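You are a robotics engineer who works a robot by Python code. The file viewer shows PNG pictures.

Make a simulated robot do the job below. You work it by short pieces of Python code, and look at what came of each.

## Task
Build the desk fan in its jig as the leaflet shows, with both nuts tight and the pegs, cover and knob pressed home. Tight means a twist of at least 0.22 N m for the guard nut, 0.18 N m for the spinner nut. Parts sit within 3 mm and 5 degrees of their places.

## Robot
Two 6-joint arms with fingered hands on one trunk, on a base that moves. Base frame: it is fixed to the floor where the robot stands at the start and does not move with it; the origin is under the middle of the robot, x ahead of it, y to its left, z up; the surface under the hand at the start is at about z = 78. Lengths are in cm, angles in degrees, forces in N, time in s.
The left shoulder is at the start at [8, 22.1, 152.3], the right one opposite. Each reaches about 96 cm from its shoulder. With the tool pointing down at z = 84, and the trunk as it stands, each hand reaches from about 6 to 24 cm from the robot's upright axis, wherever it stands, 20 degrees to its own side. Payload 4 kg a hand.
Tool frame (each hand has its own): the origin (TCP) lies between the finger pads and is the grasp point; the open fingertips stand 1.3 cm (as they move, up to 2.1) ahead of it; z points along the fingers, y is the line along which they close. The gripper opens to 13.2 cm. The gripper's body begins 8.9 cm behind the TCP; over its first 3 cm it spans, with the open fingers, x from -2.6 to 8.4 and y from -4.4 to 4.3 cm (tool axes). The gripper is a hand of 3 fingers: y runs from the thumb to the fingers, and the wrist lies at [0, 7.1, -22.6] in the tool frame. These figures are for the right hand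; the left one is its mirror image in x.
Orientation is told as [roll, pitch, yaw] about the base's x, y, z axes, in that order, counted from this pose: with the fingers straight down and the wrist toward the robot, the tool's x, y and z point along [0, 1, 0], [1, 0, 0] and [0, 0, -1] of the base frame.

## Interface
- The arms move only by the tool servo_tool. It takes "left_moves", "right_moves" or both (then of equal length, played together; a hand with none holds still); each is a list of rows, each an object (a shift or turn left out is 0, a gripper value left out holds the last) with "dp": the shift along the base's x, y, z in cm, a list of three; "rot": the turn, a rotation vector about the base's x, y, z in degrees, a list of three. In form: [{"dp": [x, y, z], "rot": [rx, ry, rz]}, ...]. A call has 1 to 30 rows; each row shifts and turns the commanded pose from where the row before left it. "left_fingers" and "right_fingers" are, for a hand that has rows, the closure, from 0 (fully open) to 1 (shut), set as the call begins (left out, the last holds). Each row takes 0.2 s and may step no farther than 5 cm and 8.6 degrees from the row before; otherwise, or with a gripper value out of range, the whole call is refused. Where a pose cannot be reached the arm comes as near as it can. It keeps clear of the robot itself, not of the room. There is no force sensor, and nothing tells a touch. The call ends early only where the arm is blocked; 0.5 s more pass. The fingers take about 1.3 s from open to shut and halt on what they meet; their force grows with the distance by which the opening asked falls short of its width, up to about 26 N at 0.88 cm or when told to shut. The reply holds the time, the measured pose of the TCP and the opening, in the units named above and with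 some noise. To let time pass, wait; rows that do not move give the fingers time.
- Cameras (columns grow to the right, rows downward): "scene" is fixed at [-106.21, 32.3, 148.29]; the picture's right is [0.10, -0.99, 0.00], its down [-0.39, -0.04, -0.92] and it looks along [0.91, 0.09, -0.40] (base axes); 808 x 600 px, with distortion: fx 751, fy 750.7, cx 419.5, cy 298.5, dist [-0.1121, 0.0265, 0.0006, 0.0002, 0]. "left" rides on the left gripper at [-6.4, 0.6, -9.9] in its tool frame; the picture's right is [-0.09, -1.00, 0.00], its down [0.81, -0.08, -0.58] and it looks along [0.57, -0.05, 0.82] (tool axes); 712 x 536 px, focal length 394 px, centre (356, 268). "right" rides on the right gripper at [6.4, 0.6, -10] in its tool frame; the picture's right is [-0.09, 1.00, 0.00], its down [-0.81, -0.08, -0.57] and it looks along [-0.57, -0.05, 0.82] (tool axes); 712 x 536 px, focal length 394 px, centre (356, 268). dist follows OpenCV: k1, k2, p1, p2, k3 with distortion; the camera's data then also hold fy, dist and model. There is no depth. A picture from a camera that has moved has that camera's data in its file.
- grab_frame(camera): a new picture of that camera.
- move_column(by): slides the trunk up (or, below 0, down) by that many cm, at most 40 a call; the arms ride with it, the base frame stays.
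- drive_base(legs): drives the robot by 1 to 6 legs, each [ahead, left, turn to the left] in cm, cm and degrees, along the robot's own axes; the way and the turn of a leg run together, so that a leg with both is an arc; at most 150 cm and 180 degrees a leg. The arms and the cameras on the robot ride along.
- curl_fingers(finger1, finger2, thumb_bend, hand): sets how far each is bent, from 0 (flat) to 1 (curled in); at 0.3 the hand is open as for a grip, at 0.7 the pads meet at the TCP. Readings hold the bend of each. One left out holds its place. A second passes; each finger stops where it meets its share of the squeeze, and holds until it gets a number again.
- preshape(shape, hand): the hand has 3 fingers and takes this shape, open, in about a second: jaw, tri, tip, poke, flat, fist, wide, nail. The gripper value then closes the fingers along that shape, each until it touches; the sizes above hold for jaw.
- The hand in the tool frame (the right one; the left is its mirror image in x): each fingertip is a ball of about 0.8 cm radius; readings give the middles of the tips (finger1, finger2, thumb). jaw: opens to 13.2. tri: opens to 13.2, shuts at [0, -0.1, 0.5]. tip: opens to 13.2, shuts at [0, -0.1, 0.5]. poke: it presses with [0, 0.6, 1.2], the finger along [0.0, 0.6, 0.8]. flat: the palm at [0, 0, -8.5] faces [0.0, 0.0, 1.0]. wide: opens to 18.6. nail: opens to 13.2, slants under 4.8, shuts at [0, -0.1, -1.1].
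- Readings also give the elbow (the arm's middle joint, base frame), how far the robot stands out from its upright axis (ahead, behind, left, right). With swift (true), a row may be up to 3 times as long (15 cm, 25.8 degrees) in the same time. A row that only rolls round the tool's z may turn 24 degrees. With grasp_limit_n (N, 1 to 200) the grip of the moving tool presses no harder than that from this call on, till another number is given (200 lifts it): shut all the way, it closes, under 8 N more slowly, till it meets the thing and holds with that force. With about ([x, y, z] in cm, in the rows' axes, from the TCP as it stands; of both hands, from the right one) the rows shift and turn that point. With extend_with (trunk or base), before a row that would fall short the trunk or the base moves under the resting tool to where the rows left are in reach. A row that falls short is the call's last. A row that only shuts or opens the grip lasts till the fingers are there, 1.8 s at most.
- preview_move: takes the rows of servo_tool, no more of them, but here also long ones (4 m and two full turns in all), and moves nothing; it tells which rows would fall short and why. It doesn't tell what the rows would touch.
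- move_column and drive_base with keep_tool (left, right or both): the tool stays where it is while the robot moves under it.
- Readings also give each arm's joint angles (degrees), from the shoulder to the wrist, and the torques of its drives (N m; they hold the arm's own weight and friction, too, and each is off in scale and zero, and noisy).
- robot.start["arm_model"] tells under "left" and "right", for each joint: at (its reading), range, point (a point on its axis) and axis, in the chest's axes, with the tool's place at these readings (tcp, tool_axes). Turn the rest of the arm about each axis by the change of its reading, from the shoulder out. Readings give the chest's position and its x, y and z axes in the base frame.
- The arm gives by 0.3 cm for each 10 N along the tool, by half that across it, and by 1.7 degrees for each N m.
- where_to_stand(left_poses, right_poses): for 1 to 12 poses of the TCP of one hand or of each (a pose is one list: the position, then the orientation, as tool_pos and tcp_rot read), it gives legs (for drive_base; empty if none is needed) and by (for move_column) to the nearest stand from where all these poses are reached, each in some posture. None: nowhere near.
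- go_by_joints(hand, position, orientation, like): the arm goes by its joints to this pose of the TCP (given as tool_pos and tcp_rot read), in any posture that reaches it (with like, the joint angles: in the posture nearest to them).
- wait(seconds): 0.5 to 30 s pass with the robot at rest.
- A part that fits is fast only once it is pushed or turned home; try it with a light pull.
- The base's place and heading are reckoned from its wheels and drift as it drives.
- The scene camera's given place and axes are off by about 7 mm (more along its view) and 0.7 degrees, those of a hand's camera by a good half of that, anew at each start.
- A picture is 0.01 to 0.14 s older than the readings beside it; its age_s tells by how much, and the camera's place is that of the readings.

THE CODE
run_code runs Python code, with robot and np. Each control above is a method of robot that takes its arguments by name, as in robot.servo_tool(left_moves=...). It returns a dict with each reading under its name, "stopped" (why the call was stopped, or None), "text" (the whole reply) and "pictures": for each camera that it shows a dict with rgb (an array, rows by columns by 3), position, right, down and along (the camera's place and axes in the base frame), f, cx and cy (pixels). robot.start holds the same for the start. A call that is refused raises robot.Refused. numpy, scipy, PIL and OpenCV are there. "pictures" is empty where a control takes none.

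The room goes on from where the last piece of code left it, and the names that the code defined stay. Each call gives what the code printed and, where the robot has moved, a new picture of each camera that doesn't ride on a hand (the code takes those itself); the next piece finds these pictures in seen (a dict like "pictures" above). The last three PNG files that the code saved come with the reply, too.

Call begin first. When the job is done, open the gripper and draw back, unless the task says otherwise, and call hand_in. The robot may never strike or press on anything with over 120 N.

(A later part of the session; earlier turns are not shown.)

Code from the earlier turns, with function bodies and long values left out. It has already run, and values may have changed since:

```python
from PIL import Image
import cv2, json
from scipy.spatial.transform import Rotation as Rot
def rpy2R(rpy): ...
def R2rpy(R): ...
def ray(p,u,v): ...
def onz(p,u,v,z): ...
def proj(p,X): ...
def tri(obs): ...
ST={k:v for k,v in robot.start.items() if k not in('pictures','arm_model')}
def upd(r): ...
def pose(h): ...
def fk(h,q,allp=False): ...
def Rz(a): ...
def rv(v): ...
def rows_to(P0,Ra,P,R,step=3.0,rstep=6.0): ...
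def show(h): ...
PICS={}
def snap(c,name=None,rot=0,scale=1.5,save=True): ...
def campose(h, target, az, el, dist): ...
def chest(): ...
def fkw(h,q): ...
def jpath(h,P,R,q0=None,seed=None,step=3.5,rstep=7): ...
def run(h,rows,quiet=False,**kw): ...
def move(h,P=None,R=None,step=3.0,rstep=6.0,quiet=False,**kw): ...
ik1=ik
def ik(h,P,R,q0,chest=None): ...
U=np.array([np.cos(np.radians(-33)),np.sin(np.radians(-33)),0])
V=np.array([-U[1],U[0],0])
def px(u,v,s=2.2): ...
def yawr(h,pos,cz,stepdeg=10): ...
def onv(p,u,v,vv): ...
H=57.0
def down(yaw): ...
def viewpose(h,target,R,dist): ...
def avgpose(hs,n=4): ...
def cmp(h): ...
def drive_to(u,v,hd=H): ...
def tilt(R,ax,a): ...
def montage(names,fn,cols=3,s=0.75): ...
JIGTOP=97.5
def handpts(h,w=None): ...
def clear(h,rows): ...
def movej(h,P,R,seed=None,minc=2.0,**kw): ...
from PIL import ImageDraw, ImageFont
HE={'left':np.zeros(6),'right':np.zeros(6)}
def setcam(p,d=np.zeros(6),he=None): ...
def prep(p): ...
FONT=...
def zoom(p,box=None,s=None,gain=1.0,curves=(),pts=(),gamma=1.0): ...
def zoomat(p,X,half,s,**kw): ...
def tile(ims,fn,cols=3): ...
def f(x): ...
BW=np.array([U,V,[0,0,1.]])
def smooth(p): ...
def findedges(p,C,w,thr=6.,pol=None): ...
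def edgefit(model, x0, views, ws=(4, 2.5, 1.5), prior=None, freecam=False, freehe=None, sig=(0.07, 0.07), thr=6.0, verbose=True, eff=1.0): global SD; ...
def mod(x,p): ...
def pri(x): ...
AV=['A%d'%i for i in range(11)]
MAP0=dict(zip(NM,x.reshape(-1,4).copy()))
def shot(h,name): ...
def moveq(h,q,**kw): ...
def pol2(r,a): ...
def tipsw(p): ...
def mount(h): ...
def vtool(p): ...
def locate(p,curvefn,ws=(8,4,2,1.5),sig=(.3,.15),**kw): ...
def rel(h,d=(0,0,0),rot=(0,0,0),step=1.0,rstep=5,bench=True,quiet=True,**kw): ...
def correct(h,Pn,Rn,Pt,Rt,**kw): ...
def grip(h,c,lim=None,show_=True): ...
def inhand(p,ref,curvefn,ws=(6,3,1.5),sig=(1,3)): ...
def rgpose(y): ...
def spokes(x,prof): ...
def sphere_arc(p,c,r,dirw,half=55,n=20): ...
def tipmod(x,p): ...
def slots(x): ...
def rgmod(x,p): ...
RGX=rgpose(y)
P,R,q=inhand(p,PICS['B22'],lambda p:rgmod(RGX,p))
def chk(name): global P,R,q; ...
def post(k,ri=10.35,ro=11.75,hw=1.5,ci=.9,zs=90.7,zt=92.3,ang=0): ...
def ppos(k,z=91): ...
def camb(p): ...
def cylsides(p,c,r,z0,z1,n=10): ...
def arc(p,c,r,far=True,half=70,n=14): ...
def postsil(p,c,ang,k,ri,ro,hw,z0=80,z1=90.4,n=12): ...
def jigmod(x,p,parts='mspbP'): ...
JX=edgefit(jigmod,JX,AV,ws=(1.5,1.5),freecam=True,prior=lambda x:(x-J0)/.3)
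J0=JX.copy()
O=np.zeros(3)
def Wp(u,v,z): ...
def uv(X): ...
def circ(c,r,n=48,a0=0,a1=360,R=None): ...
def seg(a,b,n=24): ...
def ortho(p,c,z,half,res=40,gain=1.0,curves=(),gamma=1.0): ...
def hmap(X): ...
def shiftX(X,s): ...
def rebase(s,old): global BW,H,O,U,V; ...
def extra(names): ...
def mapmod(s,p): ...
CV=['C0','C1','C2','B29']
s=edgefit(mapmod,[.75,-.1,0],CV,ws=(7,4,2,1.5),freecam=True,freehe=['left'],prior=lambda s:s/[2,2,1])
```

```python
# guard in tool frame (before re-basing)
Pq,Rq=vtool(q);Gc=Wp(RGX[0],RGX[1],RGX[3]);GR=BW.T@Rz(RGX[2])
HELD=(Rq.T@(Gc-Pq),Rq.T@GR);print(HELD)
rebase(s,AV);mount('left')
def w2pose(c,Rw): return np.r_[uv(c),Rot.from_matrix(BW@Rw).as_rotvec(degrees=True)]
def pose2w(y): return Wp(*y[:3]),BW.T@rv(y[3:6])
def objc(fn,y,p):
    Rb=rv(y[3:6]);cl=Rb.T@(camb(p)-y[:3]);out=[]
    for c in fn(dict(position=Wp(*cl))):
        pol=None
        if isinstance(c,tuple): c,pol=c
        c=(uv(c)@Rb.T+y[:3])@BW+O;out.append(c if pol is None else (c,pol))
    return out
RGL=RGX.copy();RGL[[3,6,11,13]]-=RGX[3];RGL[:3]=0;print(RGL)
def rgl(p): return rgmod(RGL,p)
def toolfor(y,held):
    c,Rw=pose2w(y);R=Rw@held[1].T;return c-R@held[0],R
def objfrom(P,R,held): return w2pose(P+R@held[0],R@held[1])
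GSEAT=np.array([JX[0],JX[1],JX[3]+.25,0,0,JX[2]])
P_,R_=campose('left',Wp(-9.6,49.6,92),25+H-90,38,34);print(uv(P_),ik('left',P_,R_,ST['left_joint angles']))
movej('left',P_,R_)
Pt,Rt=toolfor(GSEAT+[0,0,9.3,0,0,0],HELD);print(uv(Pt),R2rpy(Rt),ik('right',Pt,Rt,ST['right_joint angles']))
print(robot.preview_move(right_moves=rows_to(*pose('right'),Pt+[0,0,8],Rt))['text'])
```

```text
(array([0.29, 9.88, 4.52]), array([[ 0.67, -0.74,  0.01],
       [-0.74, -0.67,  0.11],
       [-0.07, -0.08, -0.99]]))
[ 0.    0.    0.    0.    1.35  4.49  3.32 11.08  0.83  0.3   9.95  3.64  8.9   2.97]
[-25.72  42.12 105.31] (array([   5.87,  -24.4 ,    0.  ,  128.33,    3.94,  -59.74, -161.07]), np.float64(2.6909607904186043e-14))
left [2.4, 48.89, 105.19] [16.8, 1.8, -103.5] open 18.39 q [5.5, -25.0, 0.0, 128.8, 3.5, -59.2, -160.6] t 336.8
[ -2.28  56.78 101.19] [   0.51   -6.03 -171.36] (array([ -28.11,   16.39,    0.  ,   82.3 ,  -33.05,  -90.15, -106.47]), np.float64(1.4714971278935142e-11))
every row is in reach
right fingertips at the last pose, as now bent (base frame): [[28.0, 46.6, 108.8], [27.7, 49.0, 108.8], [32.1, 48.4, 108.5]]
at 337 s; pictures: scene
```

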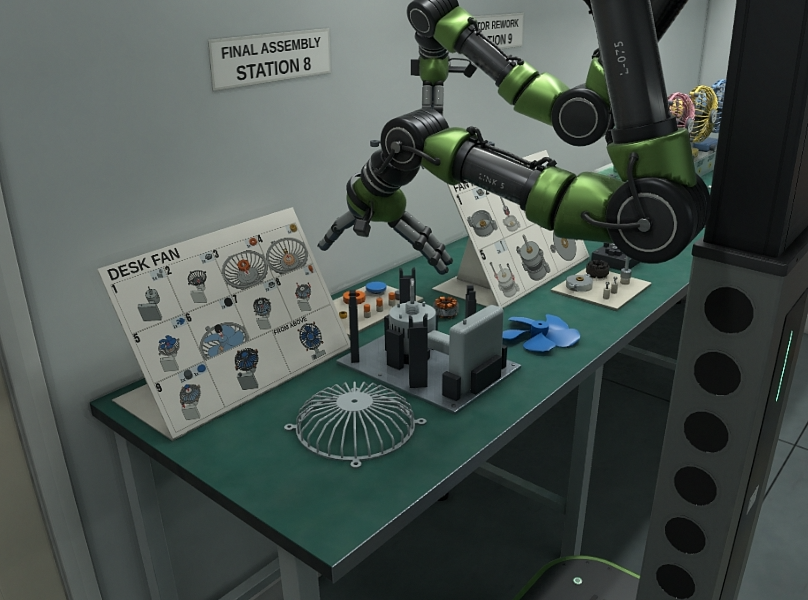

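```python
move('right',Pt+[0,0,8],Rt,step=1.5,quiet=True);move('right',Pt,Rt,step=1.5)
def statics(p): return jigmod(JX,p)+extra(STAT)
STAT=['nutin','nutout','bladehub','bladehole','lugA']
def measure(fn,held,h,views,stat=None,ws=(4,2,1.5),y0=None,sg=(.3,.3,.3,2,2,2)):
    stat=stat or statics
    ph=[PICS[v] for v in views if PICS[v]['h']==h]
    if y0 is None: y0=objfrom(*(vtool(ph[0]) if ph else pose(h)),held)
    y=edgefit(lambda y,p:objc(fn,y,p)+stat(p),y0,views,ws=ws,freecam=True,prior=lambda y:(y-y0)/sg,sig=(.1,.1))
    return y
shot('left','D0');shot('right','D1')
y=measure(rgl,HELD,'right',['D0','D1']);print(y,SD[:6],'target',GSEAT)
tile([zoom(v,s=1.1,curves=[np.concatenate(objc(rgl,y,PICS[v])),np.concatenate(statics(PICS[v]))],gain=1.2) for v in('D0','D1')],'a.png',2)
```

```text
right [30.09, 48.24, 101.21] [0.6, -5.9, -171.3] open 2.58 q [-28.0, 15.9, 0.0, 83.2, -33.1, -90.4, -106.9] t 341.5
n [937, 378] med [0.2  0.21]
[-9.65 49.51 97.57  0.46 -0.36  0.6 ] [0.01 0.   0.01 0.02 0.03 0.03] target [-9.68 49.62 88.43  0.    0.    0.22]
at 342 s; pictures: scene, a.png
```

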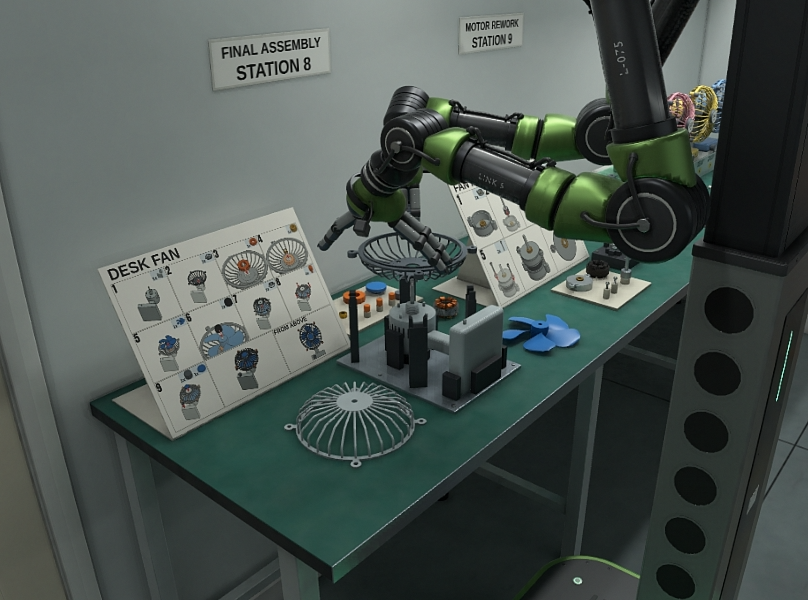

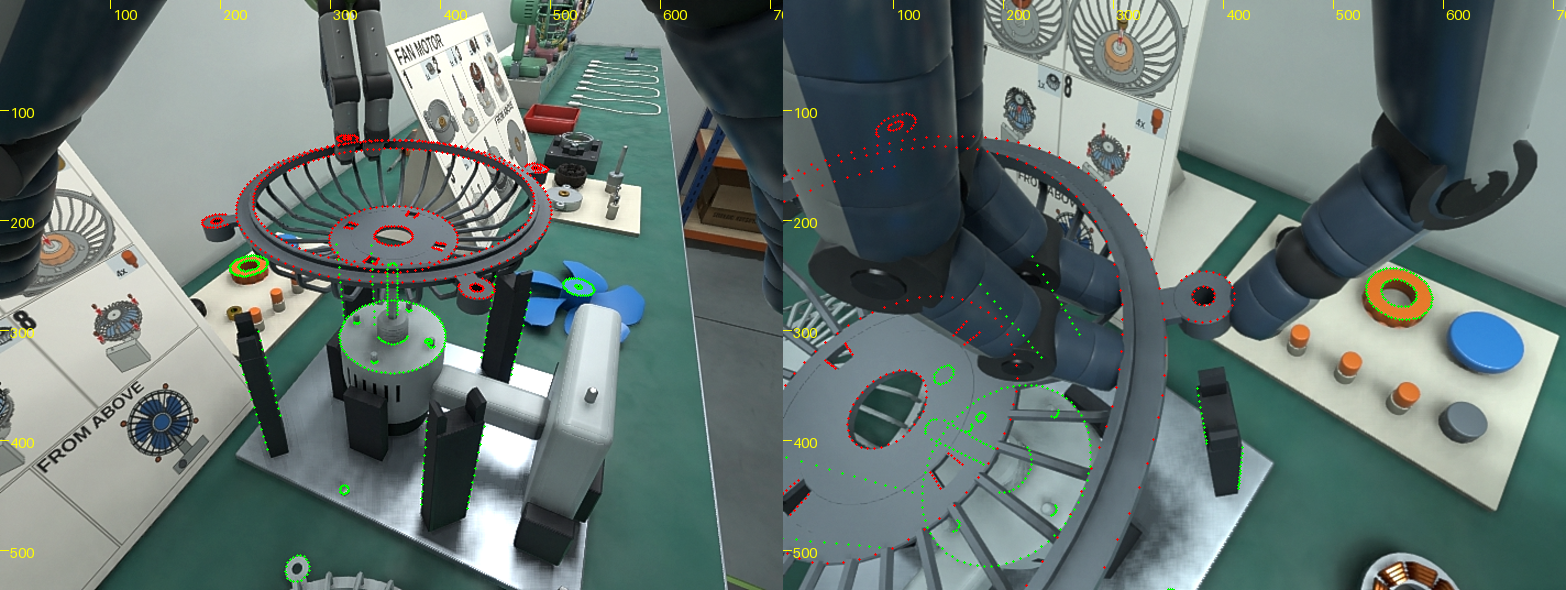

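```python
def moveobj(h,y,yt,step=1.0,**kw):
    c,Ra=pose2w(np.array(y,float));ct,Rt=pose2w(np.array(yt,float));D=Rt@Ra.T;P=pose(h)[0]
    return rel(h,D@(P-c)+ct-P,Rot.from_matrix(D).as_rotvec(degrees=True),bench=False,step=step,**kw)
def look(fn,held,h,y0,tag='D',cams=('left','right'),box=None,**kw):
    vs=[]
    for c in cams: shot(c,tag+c);vs.append(tag+c)
    y=measure(fn,held,h,vs,y0=np.array(y0,float),**kw);print('pose',y)
    return y,vs
yt=GSEAT+[0,0,2.2,0,0,0];moveobj('right',y,yt)
y,vs=look(rgl,HELD,'right',yt);print(y-GSEAT)
tile([zoom(v,s=1.1,curves=[np.concatenate(objc(rgl,y,PICS[v]))],gain=1.2) for v in vs],'a.png',2)
zoom('Dleft',(190,150,520,400),gain=1.6).save('b.png')
```

```text
n [887, 326] med [0.19 0.3 ]
pose [-9.63 49.68 90.55  0.28 -0.11  0.66]
[ 0.05  0.06  2.12  0.28 -0.11  0.44]
at 346 s; pictures: scene, a.png, b.png
```

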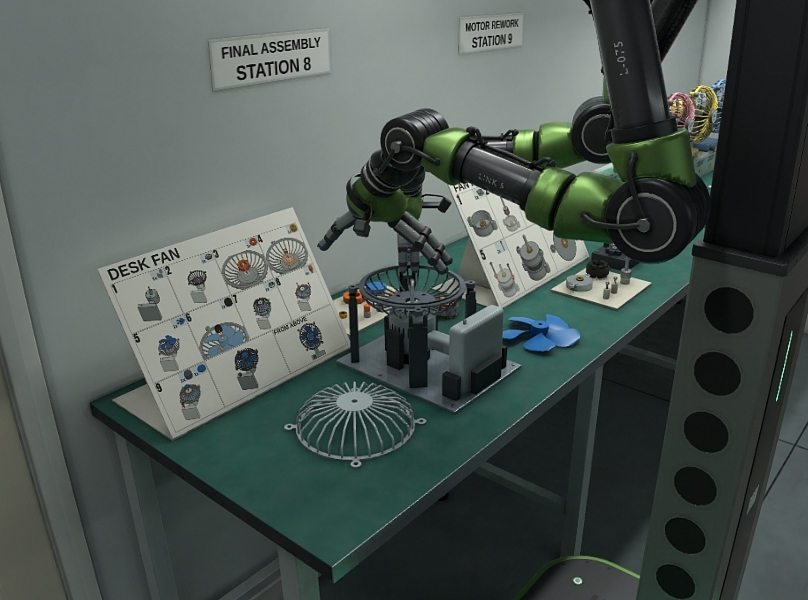

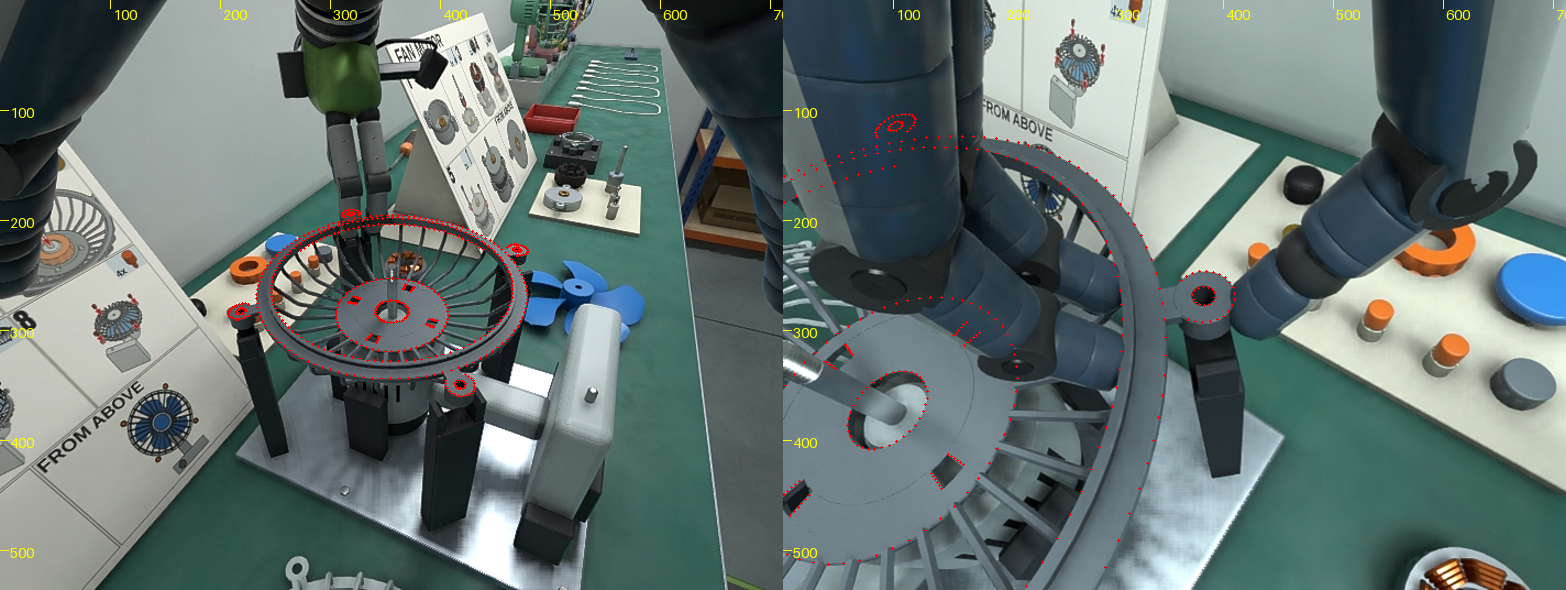

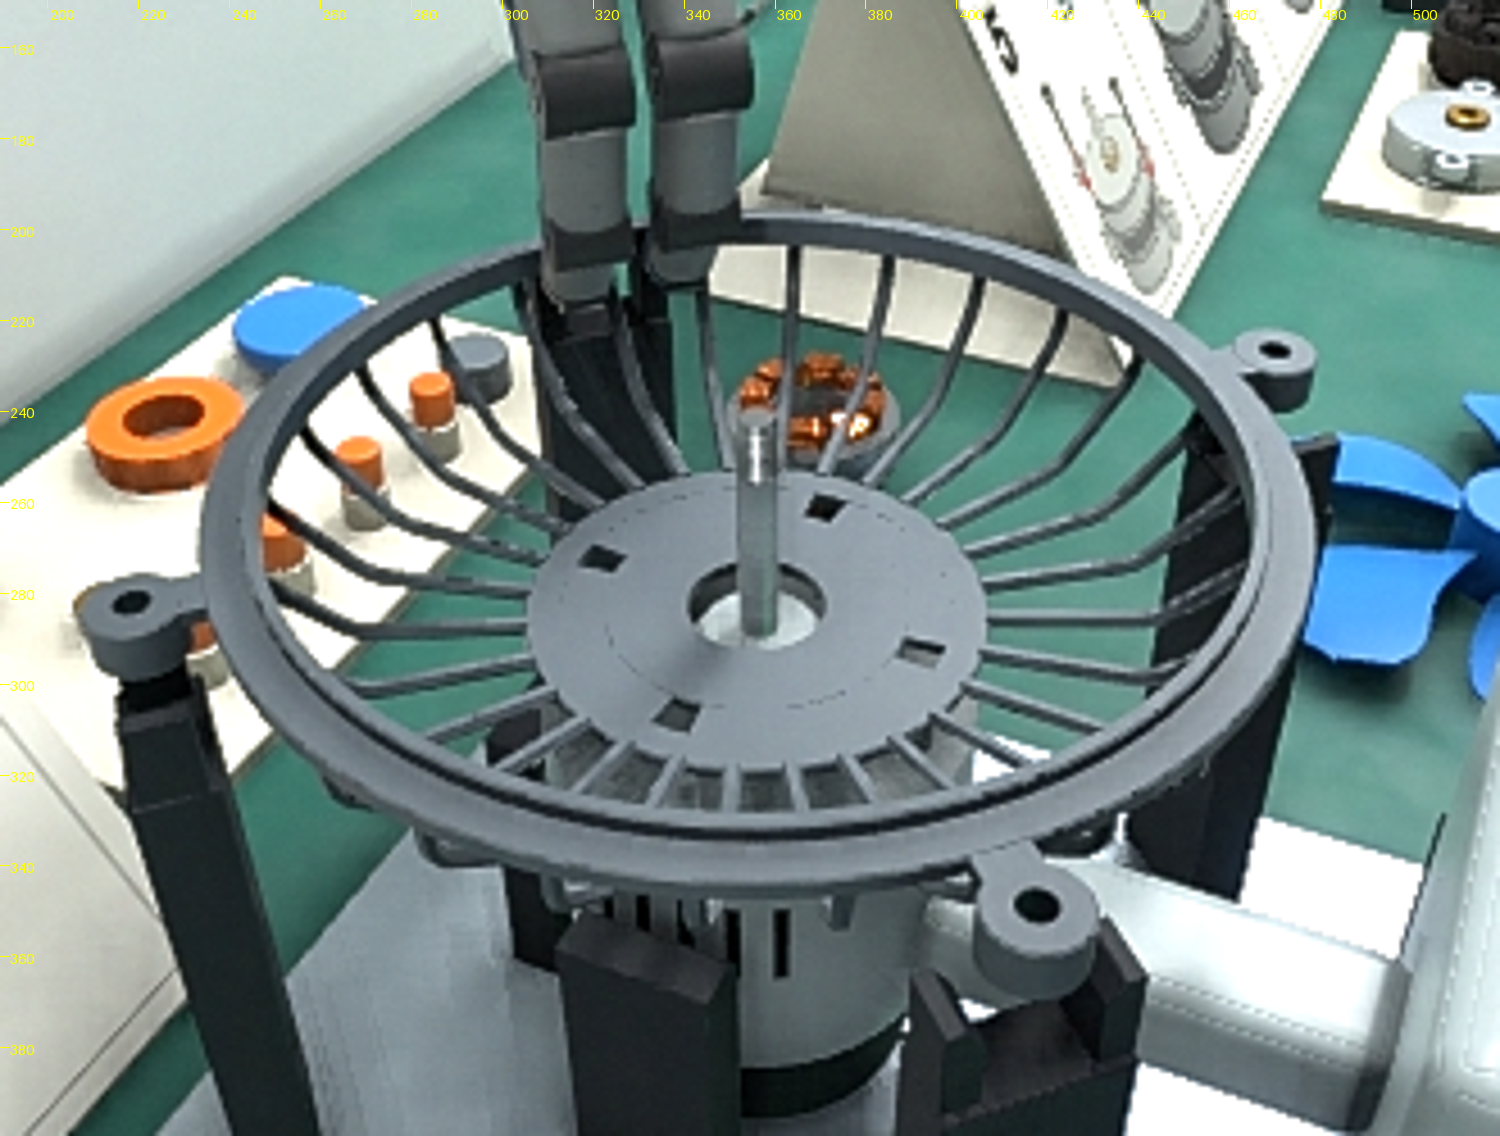

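```python
yt=GSEAT+[0,0,1.0,0,0,0];moveobj('right',y,yt,step=.3)
y,vs=look(rgl,HELD,'right',yt);print(y-GSEAT)
if np.abs((y-yt)[:3]).max()<.2 and np.abs((y-yt)[3:]).max()<1.2:
    yt=GSEAT+[0,0,.12,0,0,0];moveobj('right',y,yt,step=.2)
    y,vs=look(rgl,HELD,'right',yt);print(y-GSEAT)
zoom('Dleft',(190,150,520,420),gain=1.6).save('b.png');zoom('Dright',gain=1.3).save('a.png')
```

```text
n [871, 296] med [0.2 0.3]
pose [-9.73 49.6  89.46 -0.17 -0.15  0.2 ]
[-0.05 -0.01  1.03 -0.17 -0.15 -0.03]
n [901, 278] med [0.2  0.37]
pose [-9.61 49.58 88.53  0.14  0.04  0.18]
[ 0.07 -0.04  0.1   0.14  0.04 -0.05]
at 350 s; pictures: scene, b.png, a.png
```

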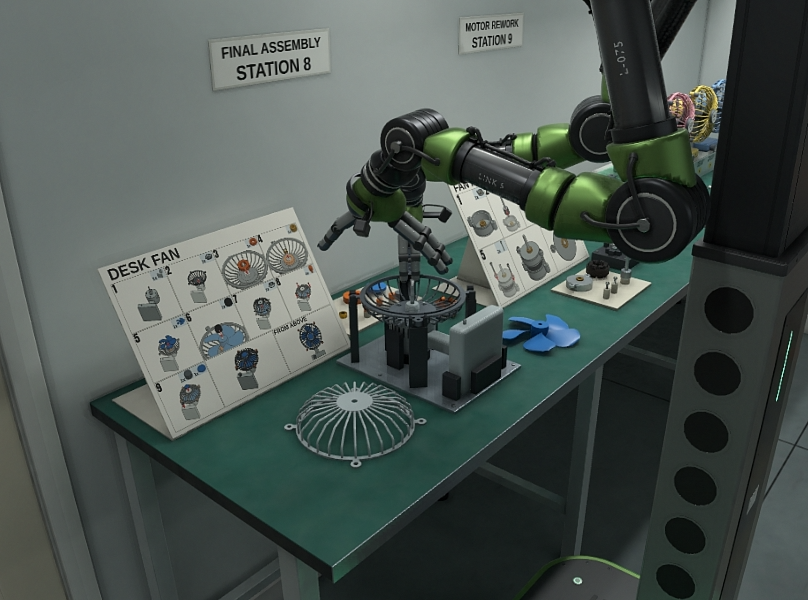

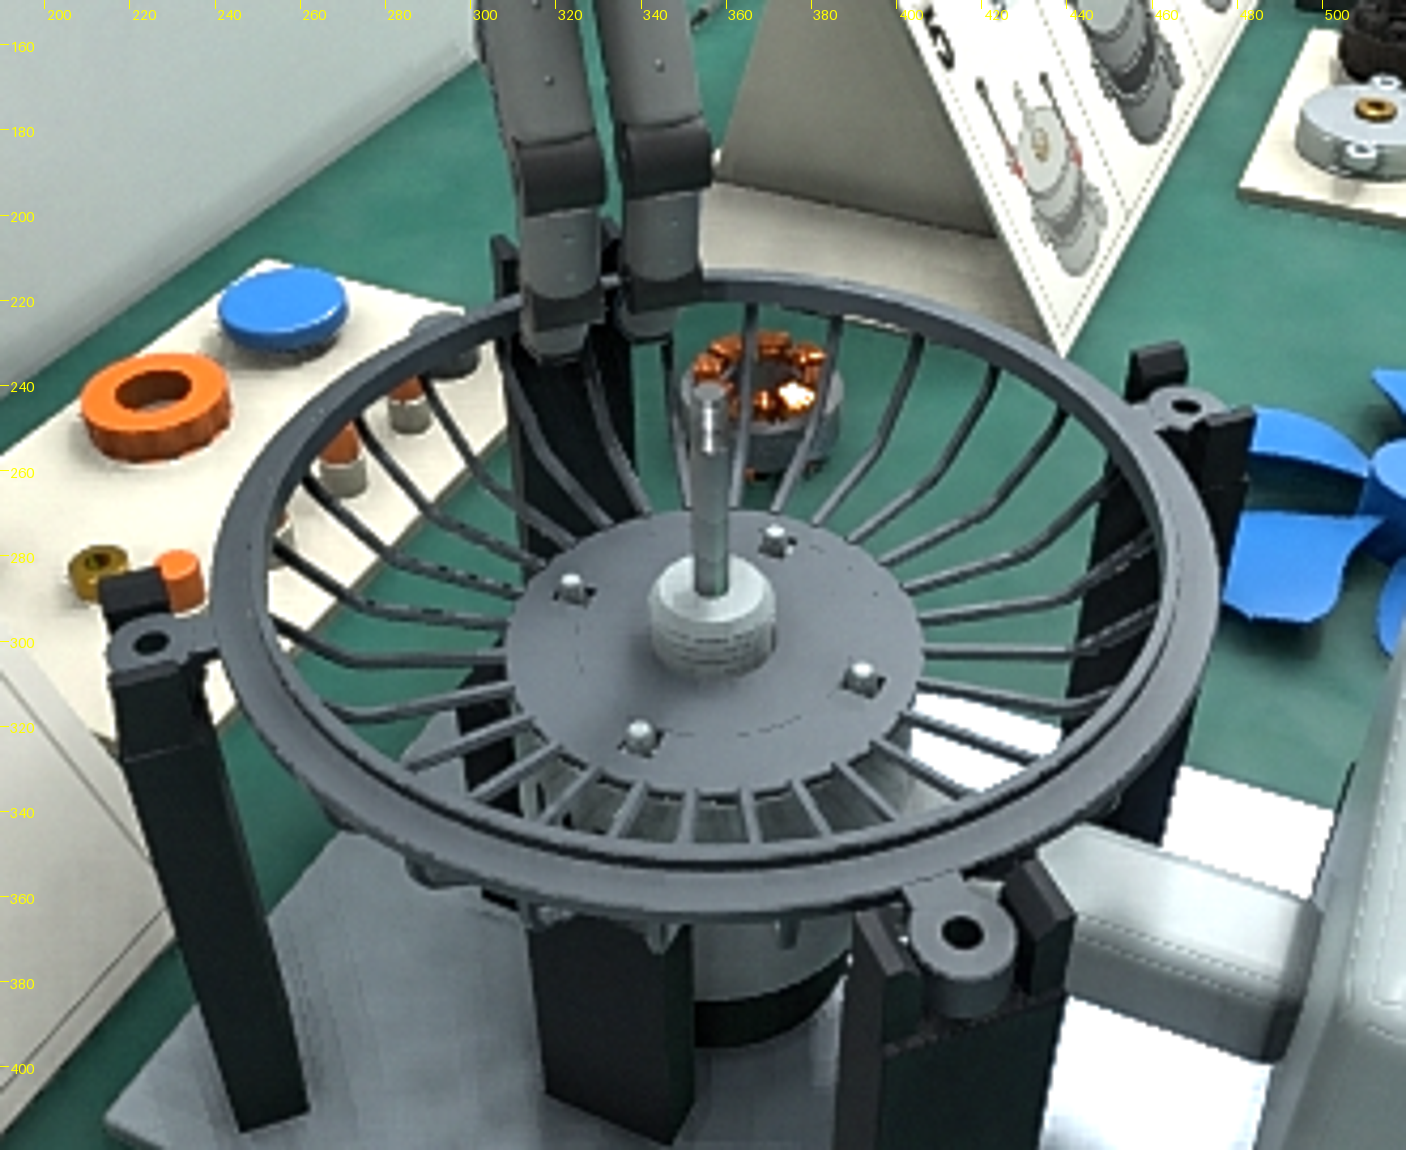

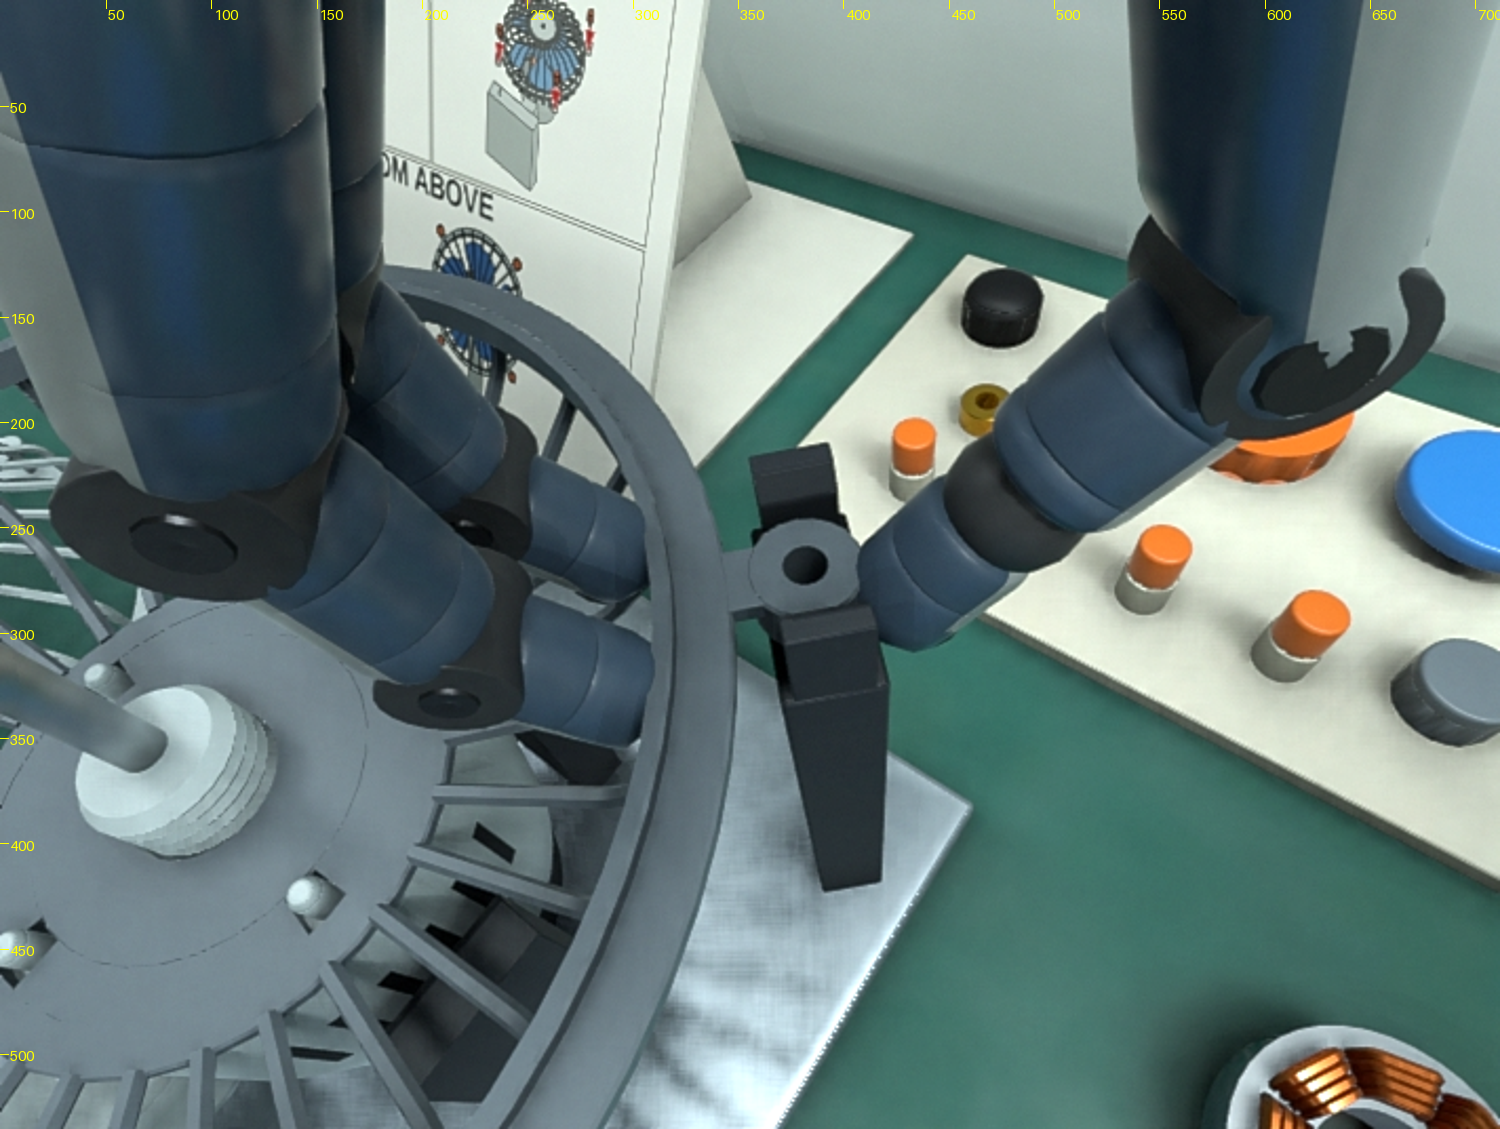

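```python
grip('right',1-4.8/13.2);rel('right',(0,0,3),step=1);rel('right',(3,0,8),step=2)
y,vs=look(rgl,HELD,'right',GSEAT);print(y-GSEAT);GY=y.copy()
tile([zoom(v,s=1.1,curves=[np.concatenate(objc(rgl,y,PICS[v]))],gain=1.2) for v in vs],'a.png',2)
```

```text
grip 0.6363636363636364 open 4.75 [0.56, 0.55, 0.56] [[1.21, 3.2, 0.53], [-1.22, 3.23, 0.46], [-0.01, -3.28, 0.44]]
n [959, 510] med [0.21 0.32]
pose [-9.66 49.59 88.42  0.04 -0.33  0.06]
[ 0.02 -0.03 -0.01  0.04 -0.33 -0.16]
at 355 s; pictures: scene, a.png
```

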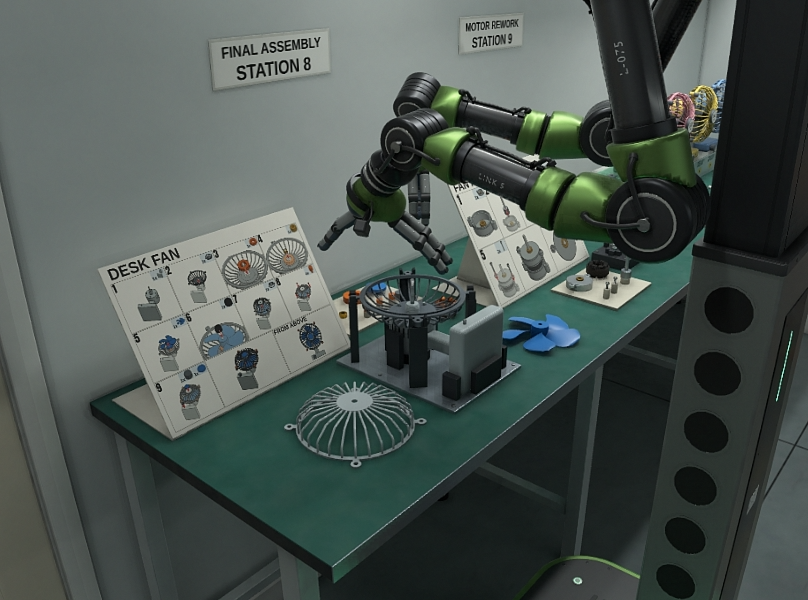

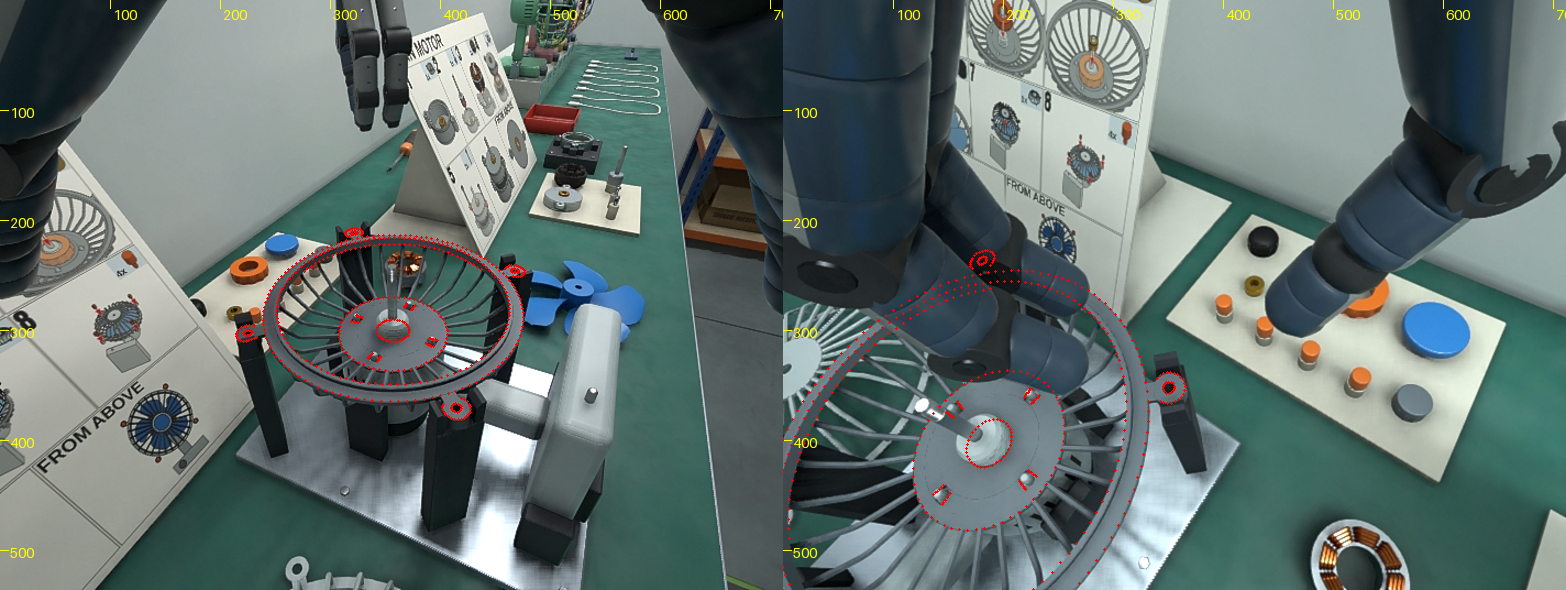

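```python
sc=seen['scene']
o1,d1=ray(sc,622,300);o2,d2=ray(sc,688,300);x_,y_,a_=ST['robot x, y, heading']
o2=Rz(-a_)@(o2-[x_,y_,0]);d2=Rz(-a_)@d2
t=np.linalg.solve(np.array([d1[:2],-d2[:2]]).T,(o2-o1)[:2]);print('column corner in robot frame',o1+t[0]*d1,'base uv',uv([x_,y_,0]))
print('table edge',uv(onz(PICS['A7'],300/2.1,355/2.1,78)),uv(onz(PICS['A7'],1300/2.1,293/2.1,78)),'wall',uv(onz(PICS['A0'],1000/2.1,290/2.1,78)))
c,A=chest()
for fw in(0,4,7):
  for cz in(134,128,122):
    s_=''
    for yaw in range(100,200,10):
        q_,e=ik1('right',Wp(2.2,76.9,80),down(yaw),[-20,30,0,70,-30,-70,-120],(np.r_[c[:2],cz]+fw*V,A));s_+='%5.0f'%q_[3] if e<.05 else '    -'
    print(fw,cz,s_)
print(uv(onz(PICS['A4'],205,9,104)),uv(onz(PICS['A4'],481,10,104)))
zoom('A4',(130,0,560,330)).save('a.png')
```

```text
column corner in robot frame [ -5.91  13.5  105.75] base uv [-4.87  2.86  0.  ]
table edge [17.54 22.78 78.  ] [-48.4   22.16  78.  ] wall [-6.14 84.   78.  ]
0 134     -    -    -   21   33   40   44   47   49    -
0 128     -   24   36   43   49   53   57   59   60    -
0 122    32   41   48   53   58   62   64   67   68    -
4 134    23   35   43   49   53   57   60   62   64    -
4 128    44   50   55   60   64   67   70   72   73    -
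4 122    54   59   63   67   71   74   76   78   79    -
7 134    44   50   55   60   63   66   69   71   72    -
7 128    57   61   65   69   72   75   78   79   81    -
7 122    65   69   72   76   79   82   84   86   87    -
[-52.49  79.   104.  ] [-11.05  84.93 104.  ]
at 355 s; pictures: a.png
```

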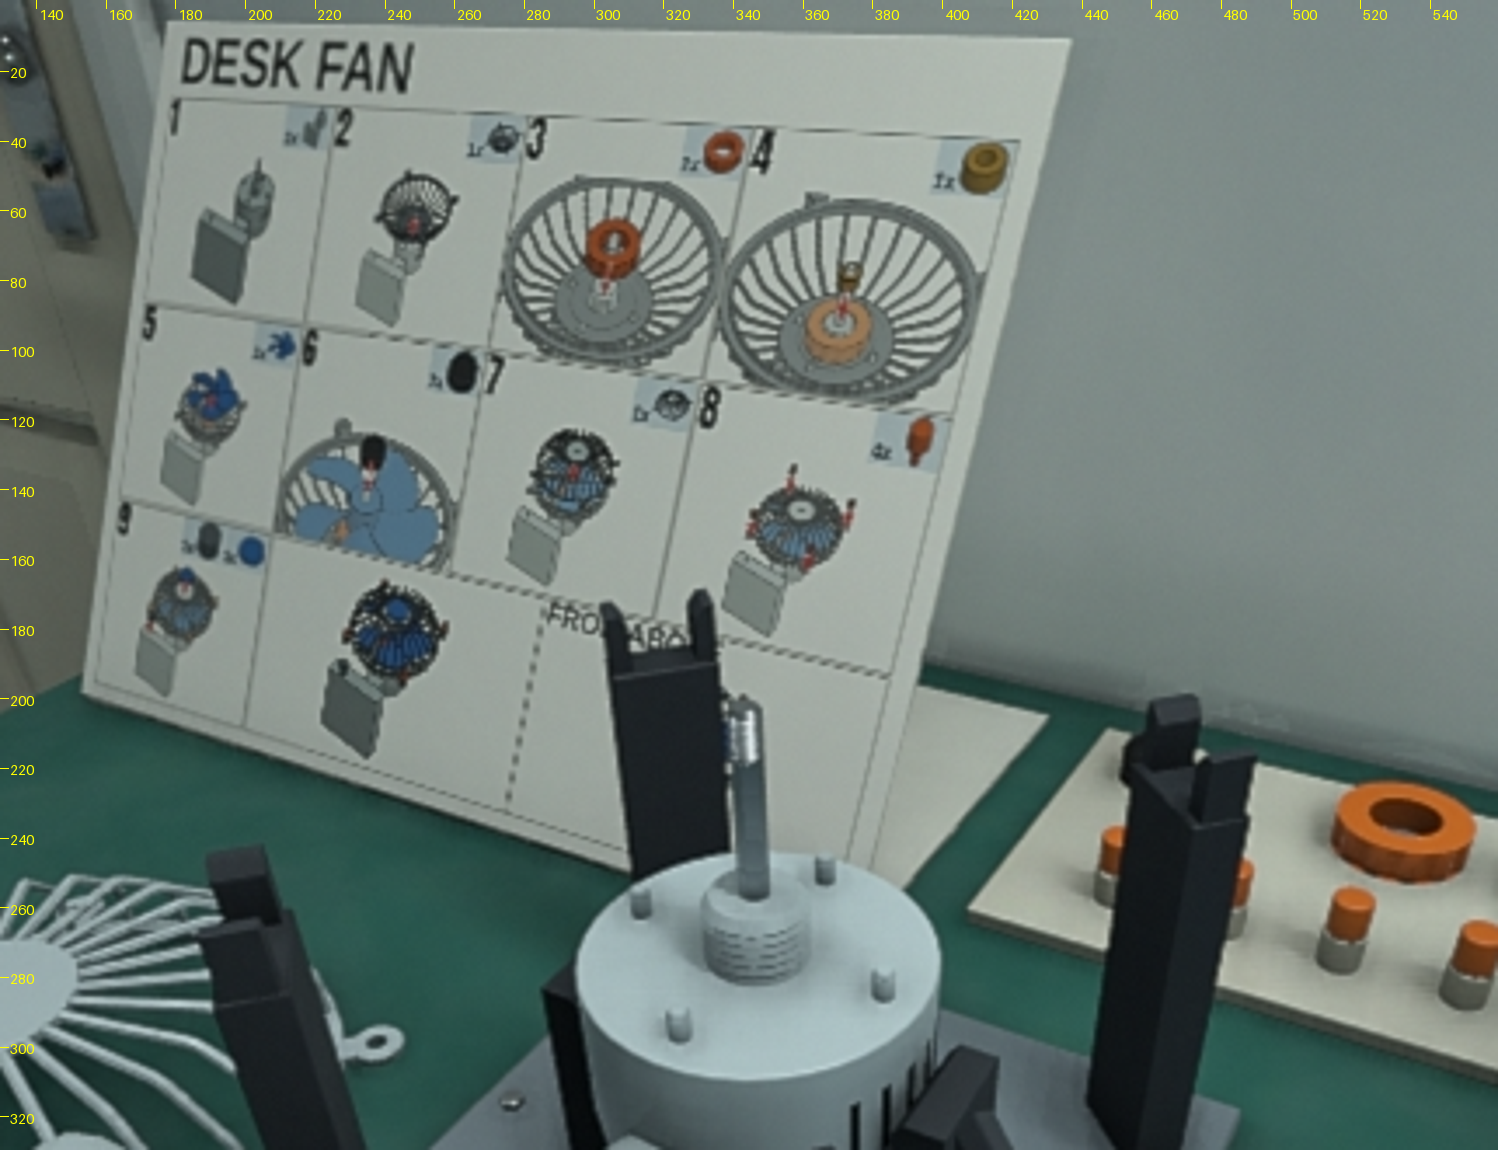

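```python
def onu(p,u_,v_,uu):
    o,d=ray(p,u_,v_);return uv(o+d*(uu-(o-O)@U)/(d@U))
print('leaflet top',onu(PICS['A4'],437,10,-13.5))
def statics(p): return jigmod(JX,p,JP)+extra(STAT)+objc(rgl,GY,p)
JP='sbP'
def drive_to(u,v):
    x,y,a=ST['robot x, y, heading'];d=Wp(u,v,0)-[x,y,0];d=Rz(-a).dot(d)
    r=upd(robot.drive_base(legs=[[float(d[0]),float(d[1]),0]]));x,y,a=ST['robot x, y, heading'];print('base uv',uv([x,y,0]),a,r['stopped'],[l for l in r['text'].split('\n') if ':' not in l])
MAPV=list(AV)+['C0','C1','C2']
for n in('C0','C1','C2'): pass
def reanchor(cams=('left','right'),ws=(6,3,1.5),s0=(0,0,0)):
    vs=[]
    for c in cams: shot(c,'Z'+c);vs.append('Z'+c)
    def m(s,p): return [shiftX(c,s) for c in statics(dict(position=shiftX(p['position'],-np.array(s))))]
    s=edgefit(m,s0,vs,ws=ws,freecam=True,prior=lambda s:s/[2,2,1]);print('shift',s,[PICS[v]['d'] for v in vs])
    rebase(s,MAPV)
    tile([zoom(v,s=1.1,curves=[np.concatenate(statics(PICS[v]))],gain=1.2) for v in vs],'z.png',2)
drive_to(-4.9,7);reanchor()
```

```text
leaflet top [-13.5   76.32 104.69]
base uv [-4.57  7.18  0.  ] 56.6 None []
n [835, 371] med [0.18 0.35]
shift [ 0.15 -0.03 -0.1 ] [array([ 0.08, -0.01, -0.17, -0.08, -0.24, -0.12]), array([-0.08,  0.01,  0.02,  0.02, -0.3 ,  0.13])]
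at 358 s; pictures: scene, z.png
```

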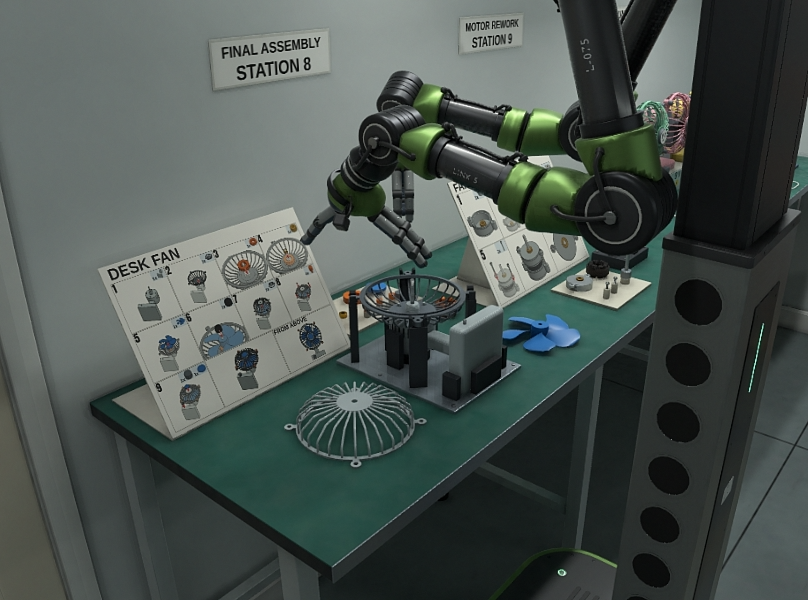

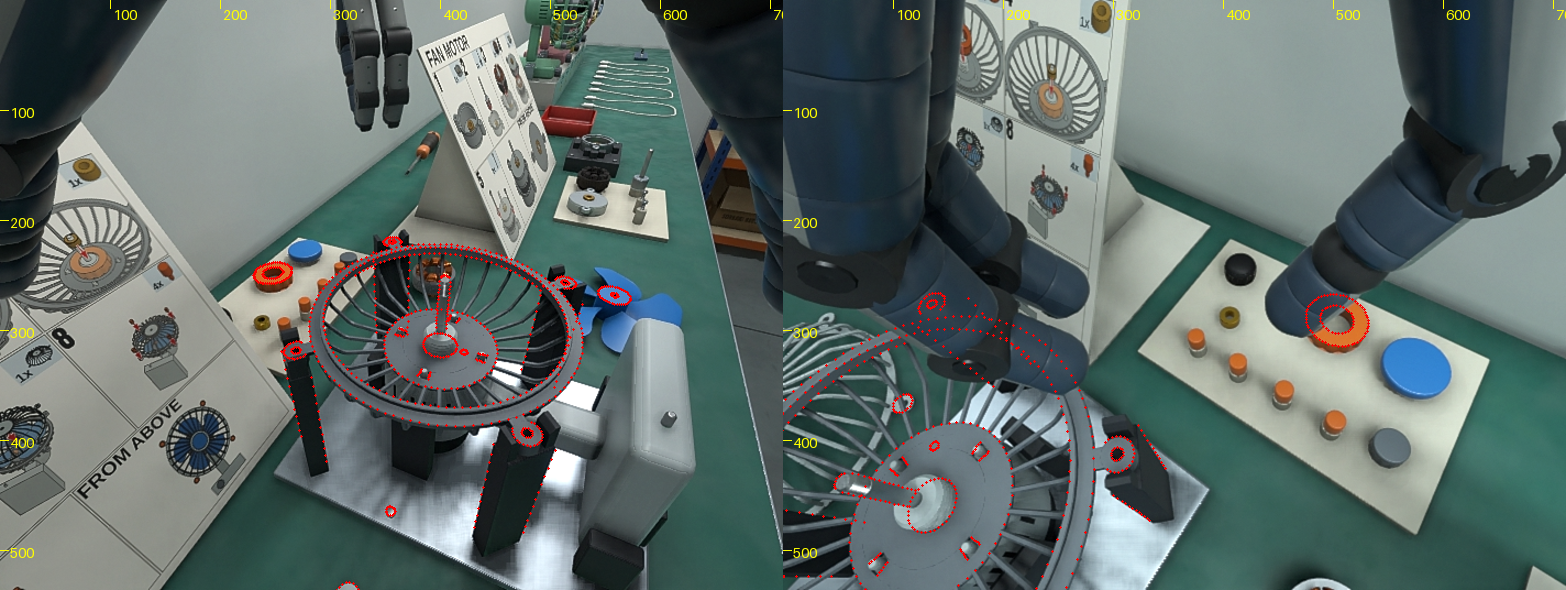

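```python
QPL=[35,-8,0,138,0,-50,-150]
P_,R_=fkw('left',np.array(QPL,float));print(uv(P_),R2rpy(R_),[uv(P_+R_@t) for t in ST['left_fingertips']])
moveq('left',QPL)
def trunk(z,keep=None):
    kw={} if keep is None else dict(keep_tool=keep)
    r=upd(robot.move_column(by=float(z-ST['chest position'][2]),**kw));print('chest',ST['chest position'],'L',uv(pose('left')[0]),'R',uv(pose('right')[0]),[l for l in r['text'].split('\n') if 'short' in l or 'reach' in l])
upd(robot.preshape(shape='jaw',hand='right'))
TR=Wp(1,73,80)
R_=down(140);P_=viewpose('right',TR,R_,30);print(uv(P_))
movej('right',P_,R_)
trunk(138,'right');shot('right','T0')
for i,(c_,yaw,ty,d) in enumerate([((5,73),125,0,23),((-3,73),160,0,23),((-2,73),120,-14,25)]):
    R_=tilt(down(yaw),1,ty);P_=viewpose('right',Wp(*c_,80),R_,d);print(uv(P_),ik('right',P_,R_,ST['right_joint angles']))
zoom('T0').save('a.png')
```

```text
[-50.64  55.91 127.73] [ 35.85  32.87 -61.1 ] [array([-43.67,  50.49, 122.43]), array([-42.18,  51.88, 123.61]), array([-58.03,  58.86, 134.24])]
left [-10.53, 74.0, 127.87] [35.7, 32.9, -61.2] open 18.39 q [35.1, -8.3, 0.0, 138.9, 0.2, -50.5, -150.2] t 360.8
[ 8.62 65.43 94.6 ]
Traceback (most recent call last):
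  File "code64", line 11, in <module>
    movej('right',P_,R_)
    ~~~~~^^^^^^^^^^^^^^^
  File "code22", line 25, in movej
    if c[0]<minc: raise Exception('path clearance %s'%(c,))
                  ^^^^^^^^^^^^^^^^^^^^^^^^^^^^^^^^^^^^^^^^^
Exception: path clearance (np.float64(-1.9), array([ 2.54, 58.35, 96.4 ]))
at 362 s; pictures: scene
```

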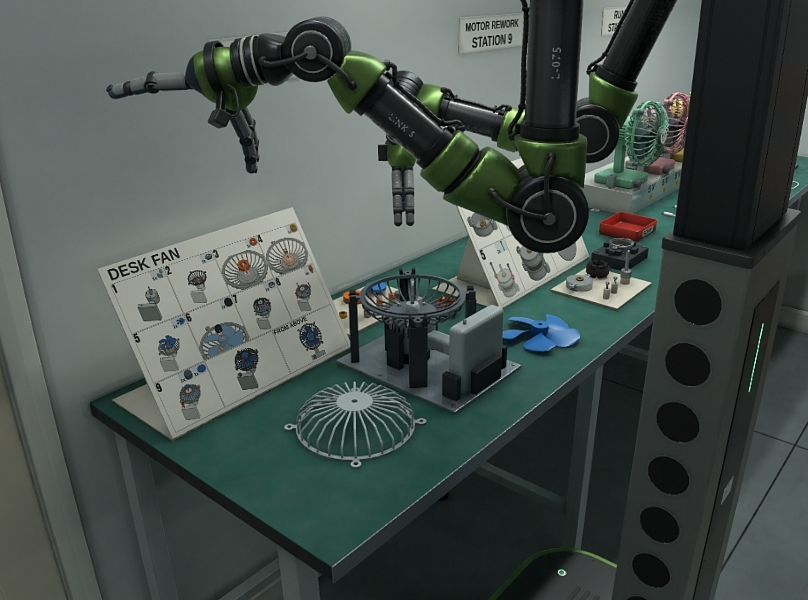

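```python
JIGTOP=95.2
def hmap(X):
    u,v,z=uv(X);h=78. if v>22 else 0;r=np.hypot(u-JX[0],v-JX[1])
    if -11<u<14 and 65<v<81: h=82.2
    if abs(u+9.6)<7.5 and 32<v<38: h=93
    if r<13: h=92.4
    if r<JIGR: h=JIGTOP
    if -60<u<-12.5 and 60<v<78: h=max(h,min(105.5,79+(v-60)*1.8))
    if 23<u<68 and 47<v<70: h=max(h,min(106,79+(v-47)*1.8))
    if v>83: h=200
    return z-h
JIGR=2
def lin(h,P,R=None,minc=1.0,**kw):
    R=pose(h)[1] if R is None else R
    c=clear(h,rows_to(*pose(h),P,R,1,3))
    if c[0]<minc: raise Exception('path clearance %s'%(c,))
    return move(h,P,R,**{'quiet':True,**kw})
R_=down(140);P_=viewpose('right',TR,R_,30)
lin('right',P_+[0,0,7],R_);trunk(138,'right');lin('right',P_,R_);shot('right','T0')
for i,(c_,yaw,ty,d) in enumerate([((5,73),125,0,24),((-2,73),160,0,24),((0,73),125,-14,25)]):
    R_=tilt(down(yaw),1,ty);P_=viewpose('right',Wp(*c_,80),R_,d);print(uv(P_),ik('right',P_,R_,ST['right_joint angles']),clear('right',rows_to(*pose('right'),P_,R_,1,3)))
zoom('T0').save('a.png')
```

```text
chest [0.46, 8.29, 138.1] L [-50.6   55.86 108.1 ] R [  8.75  65.62 101.64] []
[ 8.68 66.69 89.68] (array([ -16.37,   19.79,    0.  ,   90.2 ,  -37.82,  -94.24, -116.45]), np.float64(1.9335566273431363e-14)) (np.float64(10.2), array([13.77, 71.07, 93.16]))
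[ 4.64 69.95 89.68] (array([ -16.89,   21.06,    0.  ,   88.3 ,  -23.67,  -76.84, -143.99]), np.float64(5.100403383324905e-13)) (np.float64(6.3), array([ 7.24, 77.  , 89.31]))
[ 5.29 64.31 88.29] (array([ -19.33,    9.47,    0.  ,  101.04,  -35.01,  -86.31, -105.48]), np.float64(1.962180280809757e-14)) (np.float64(-2.5), array([-0.57, 56.95, 90.72]))
at 368 s; pictures: scene, a.png
```

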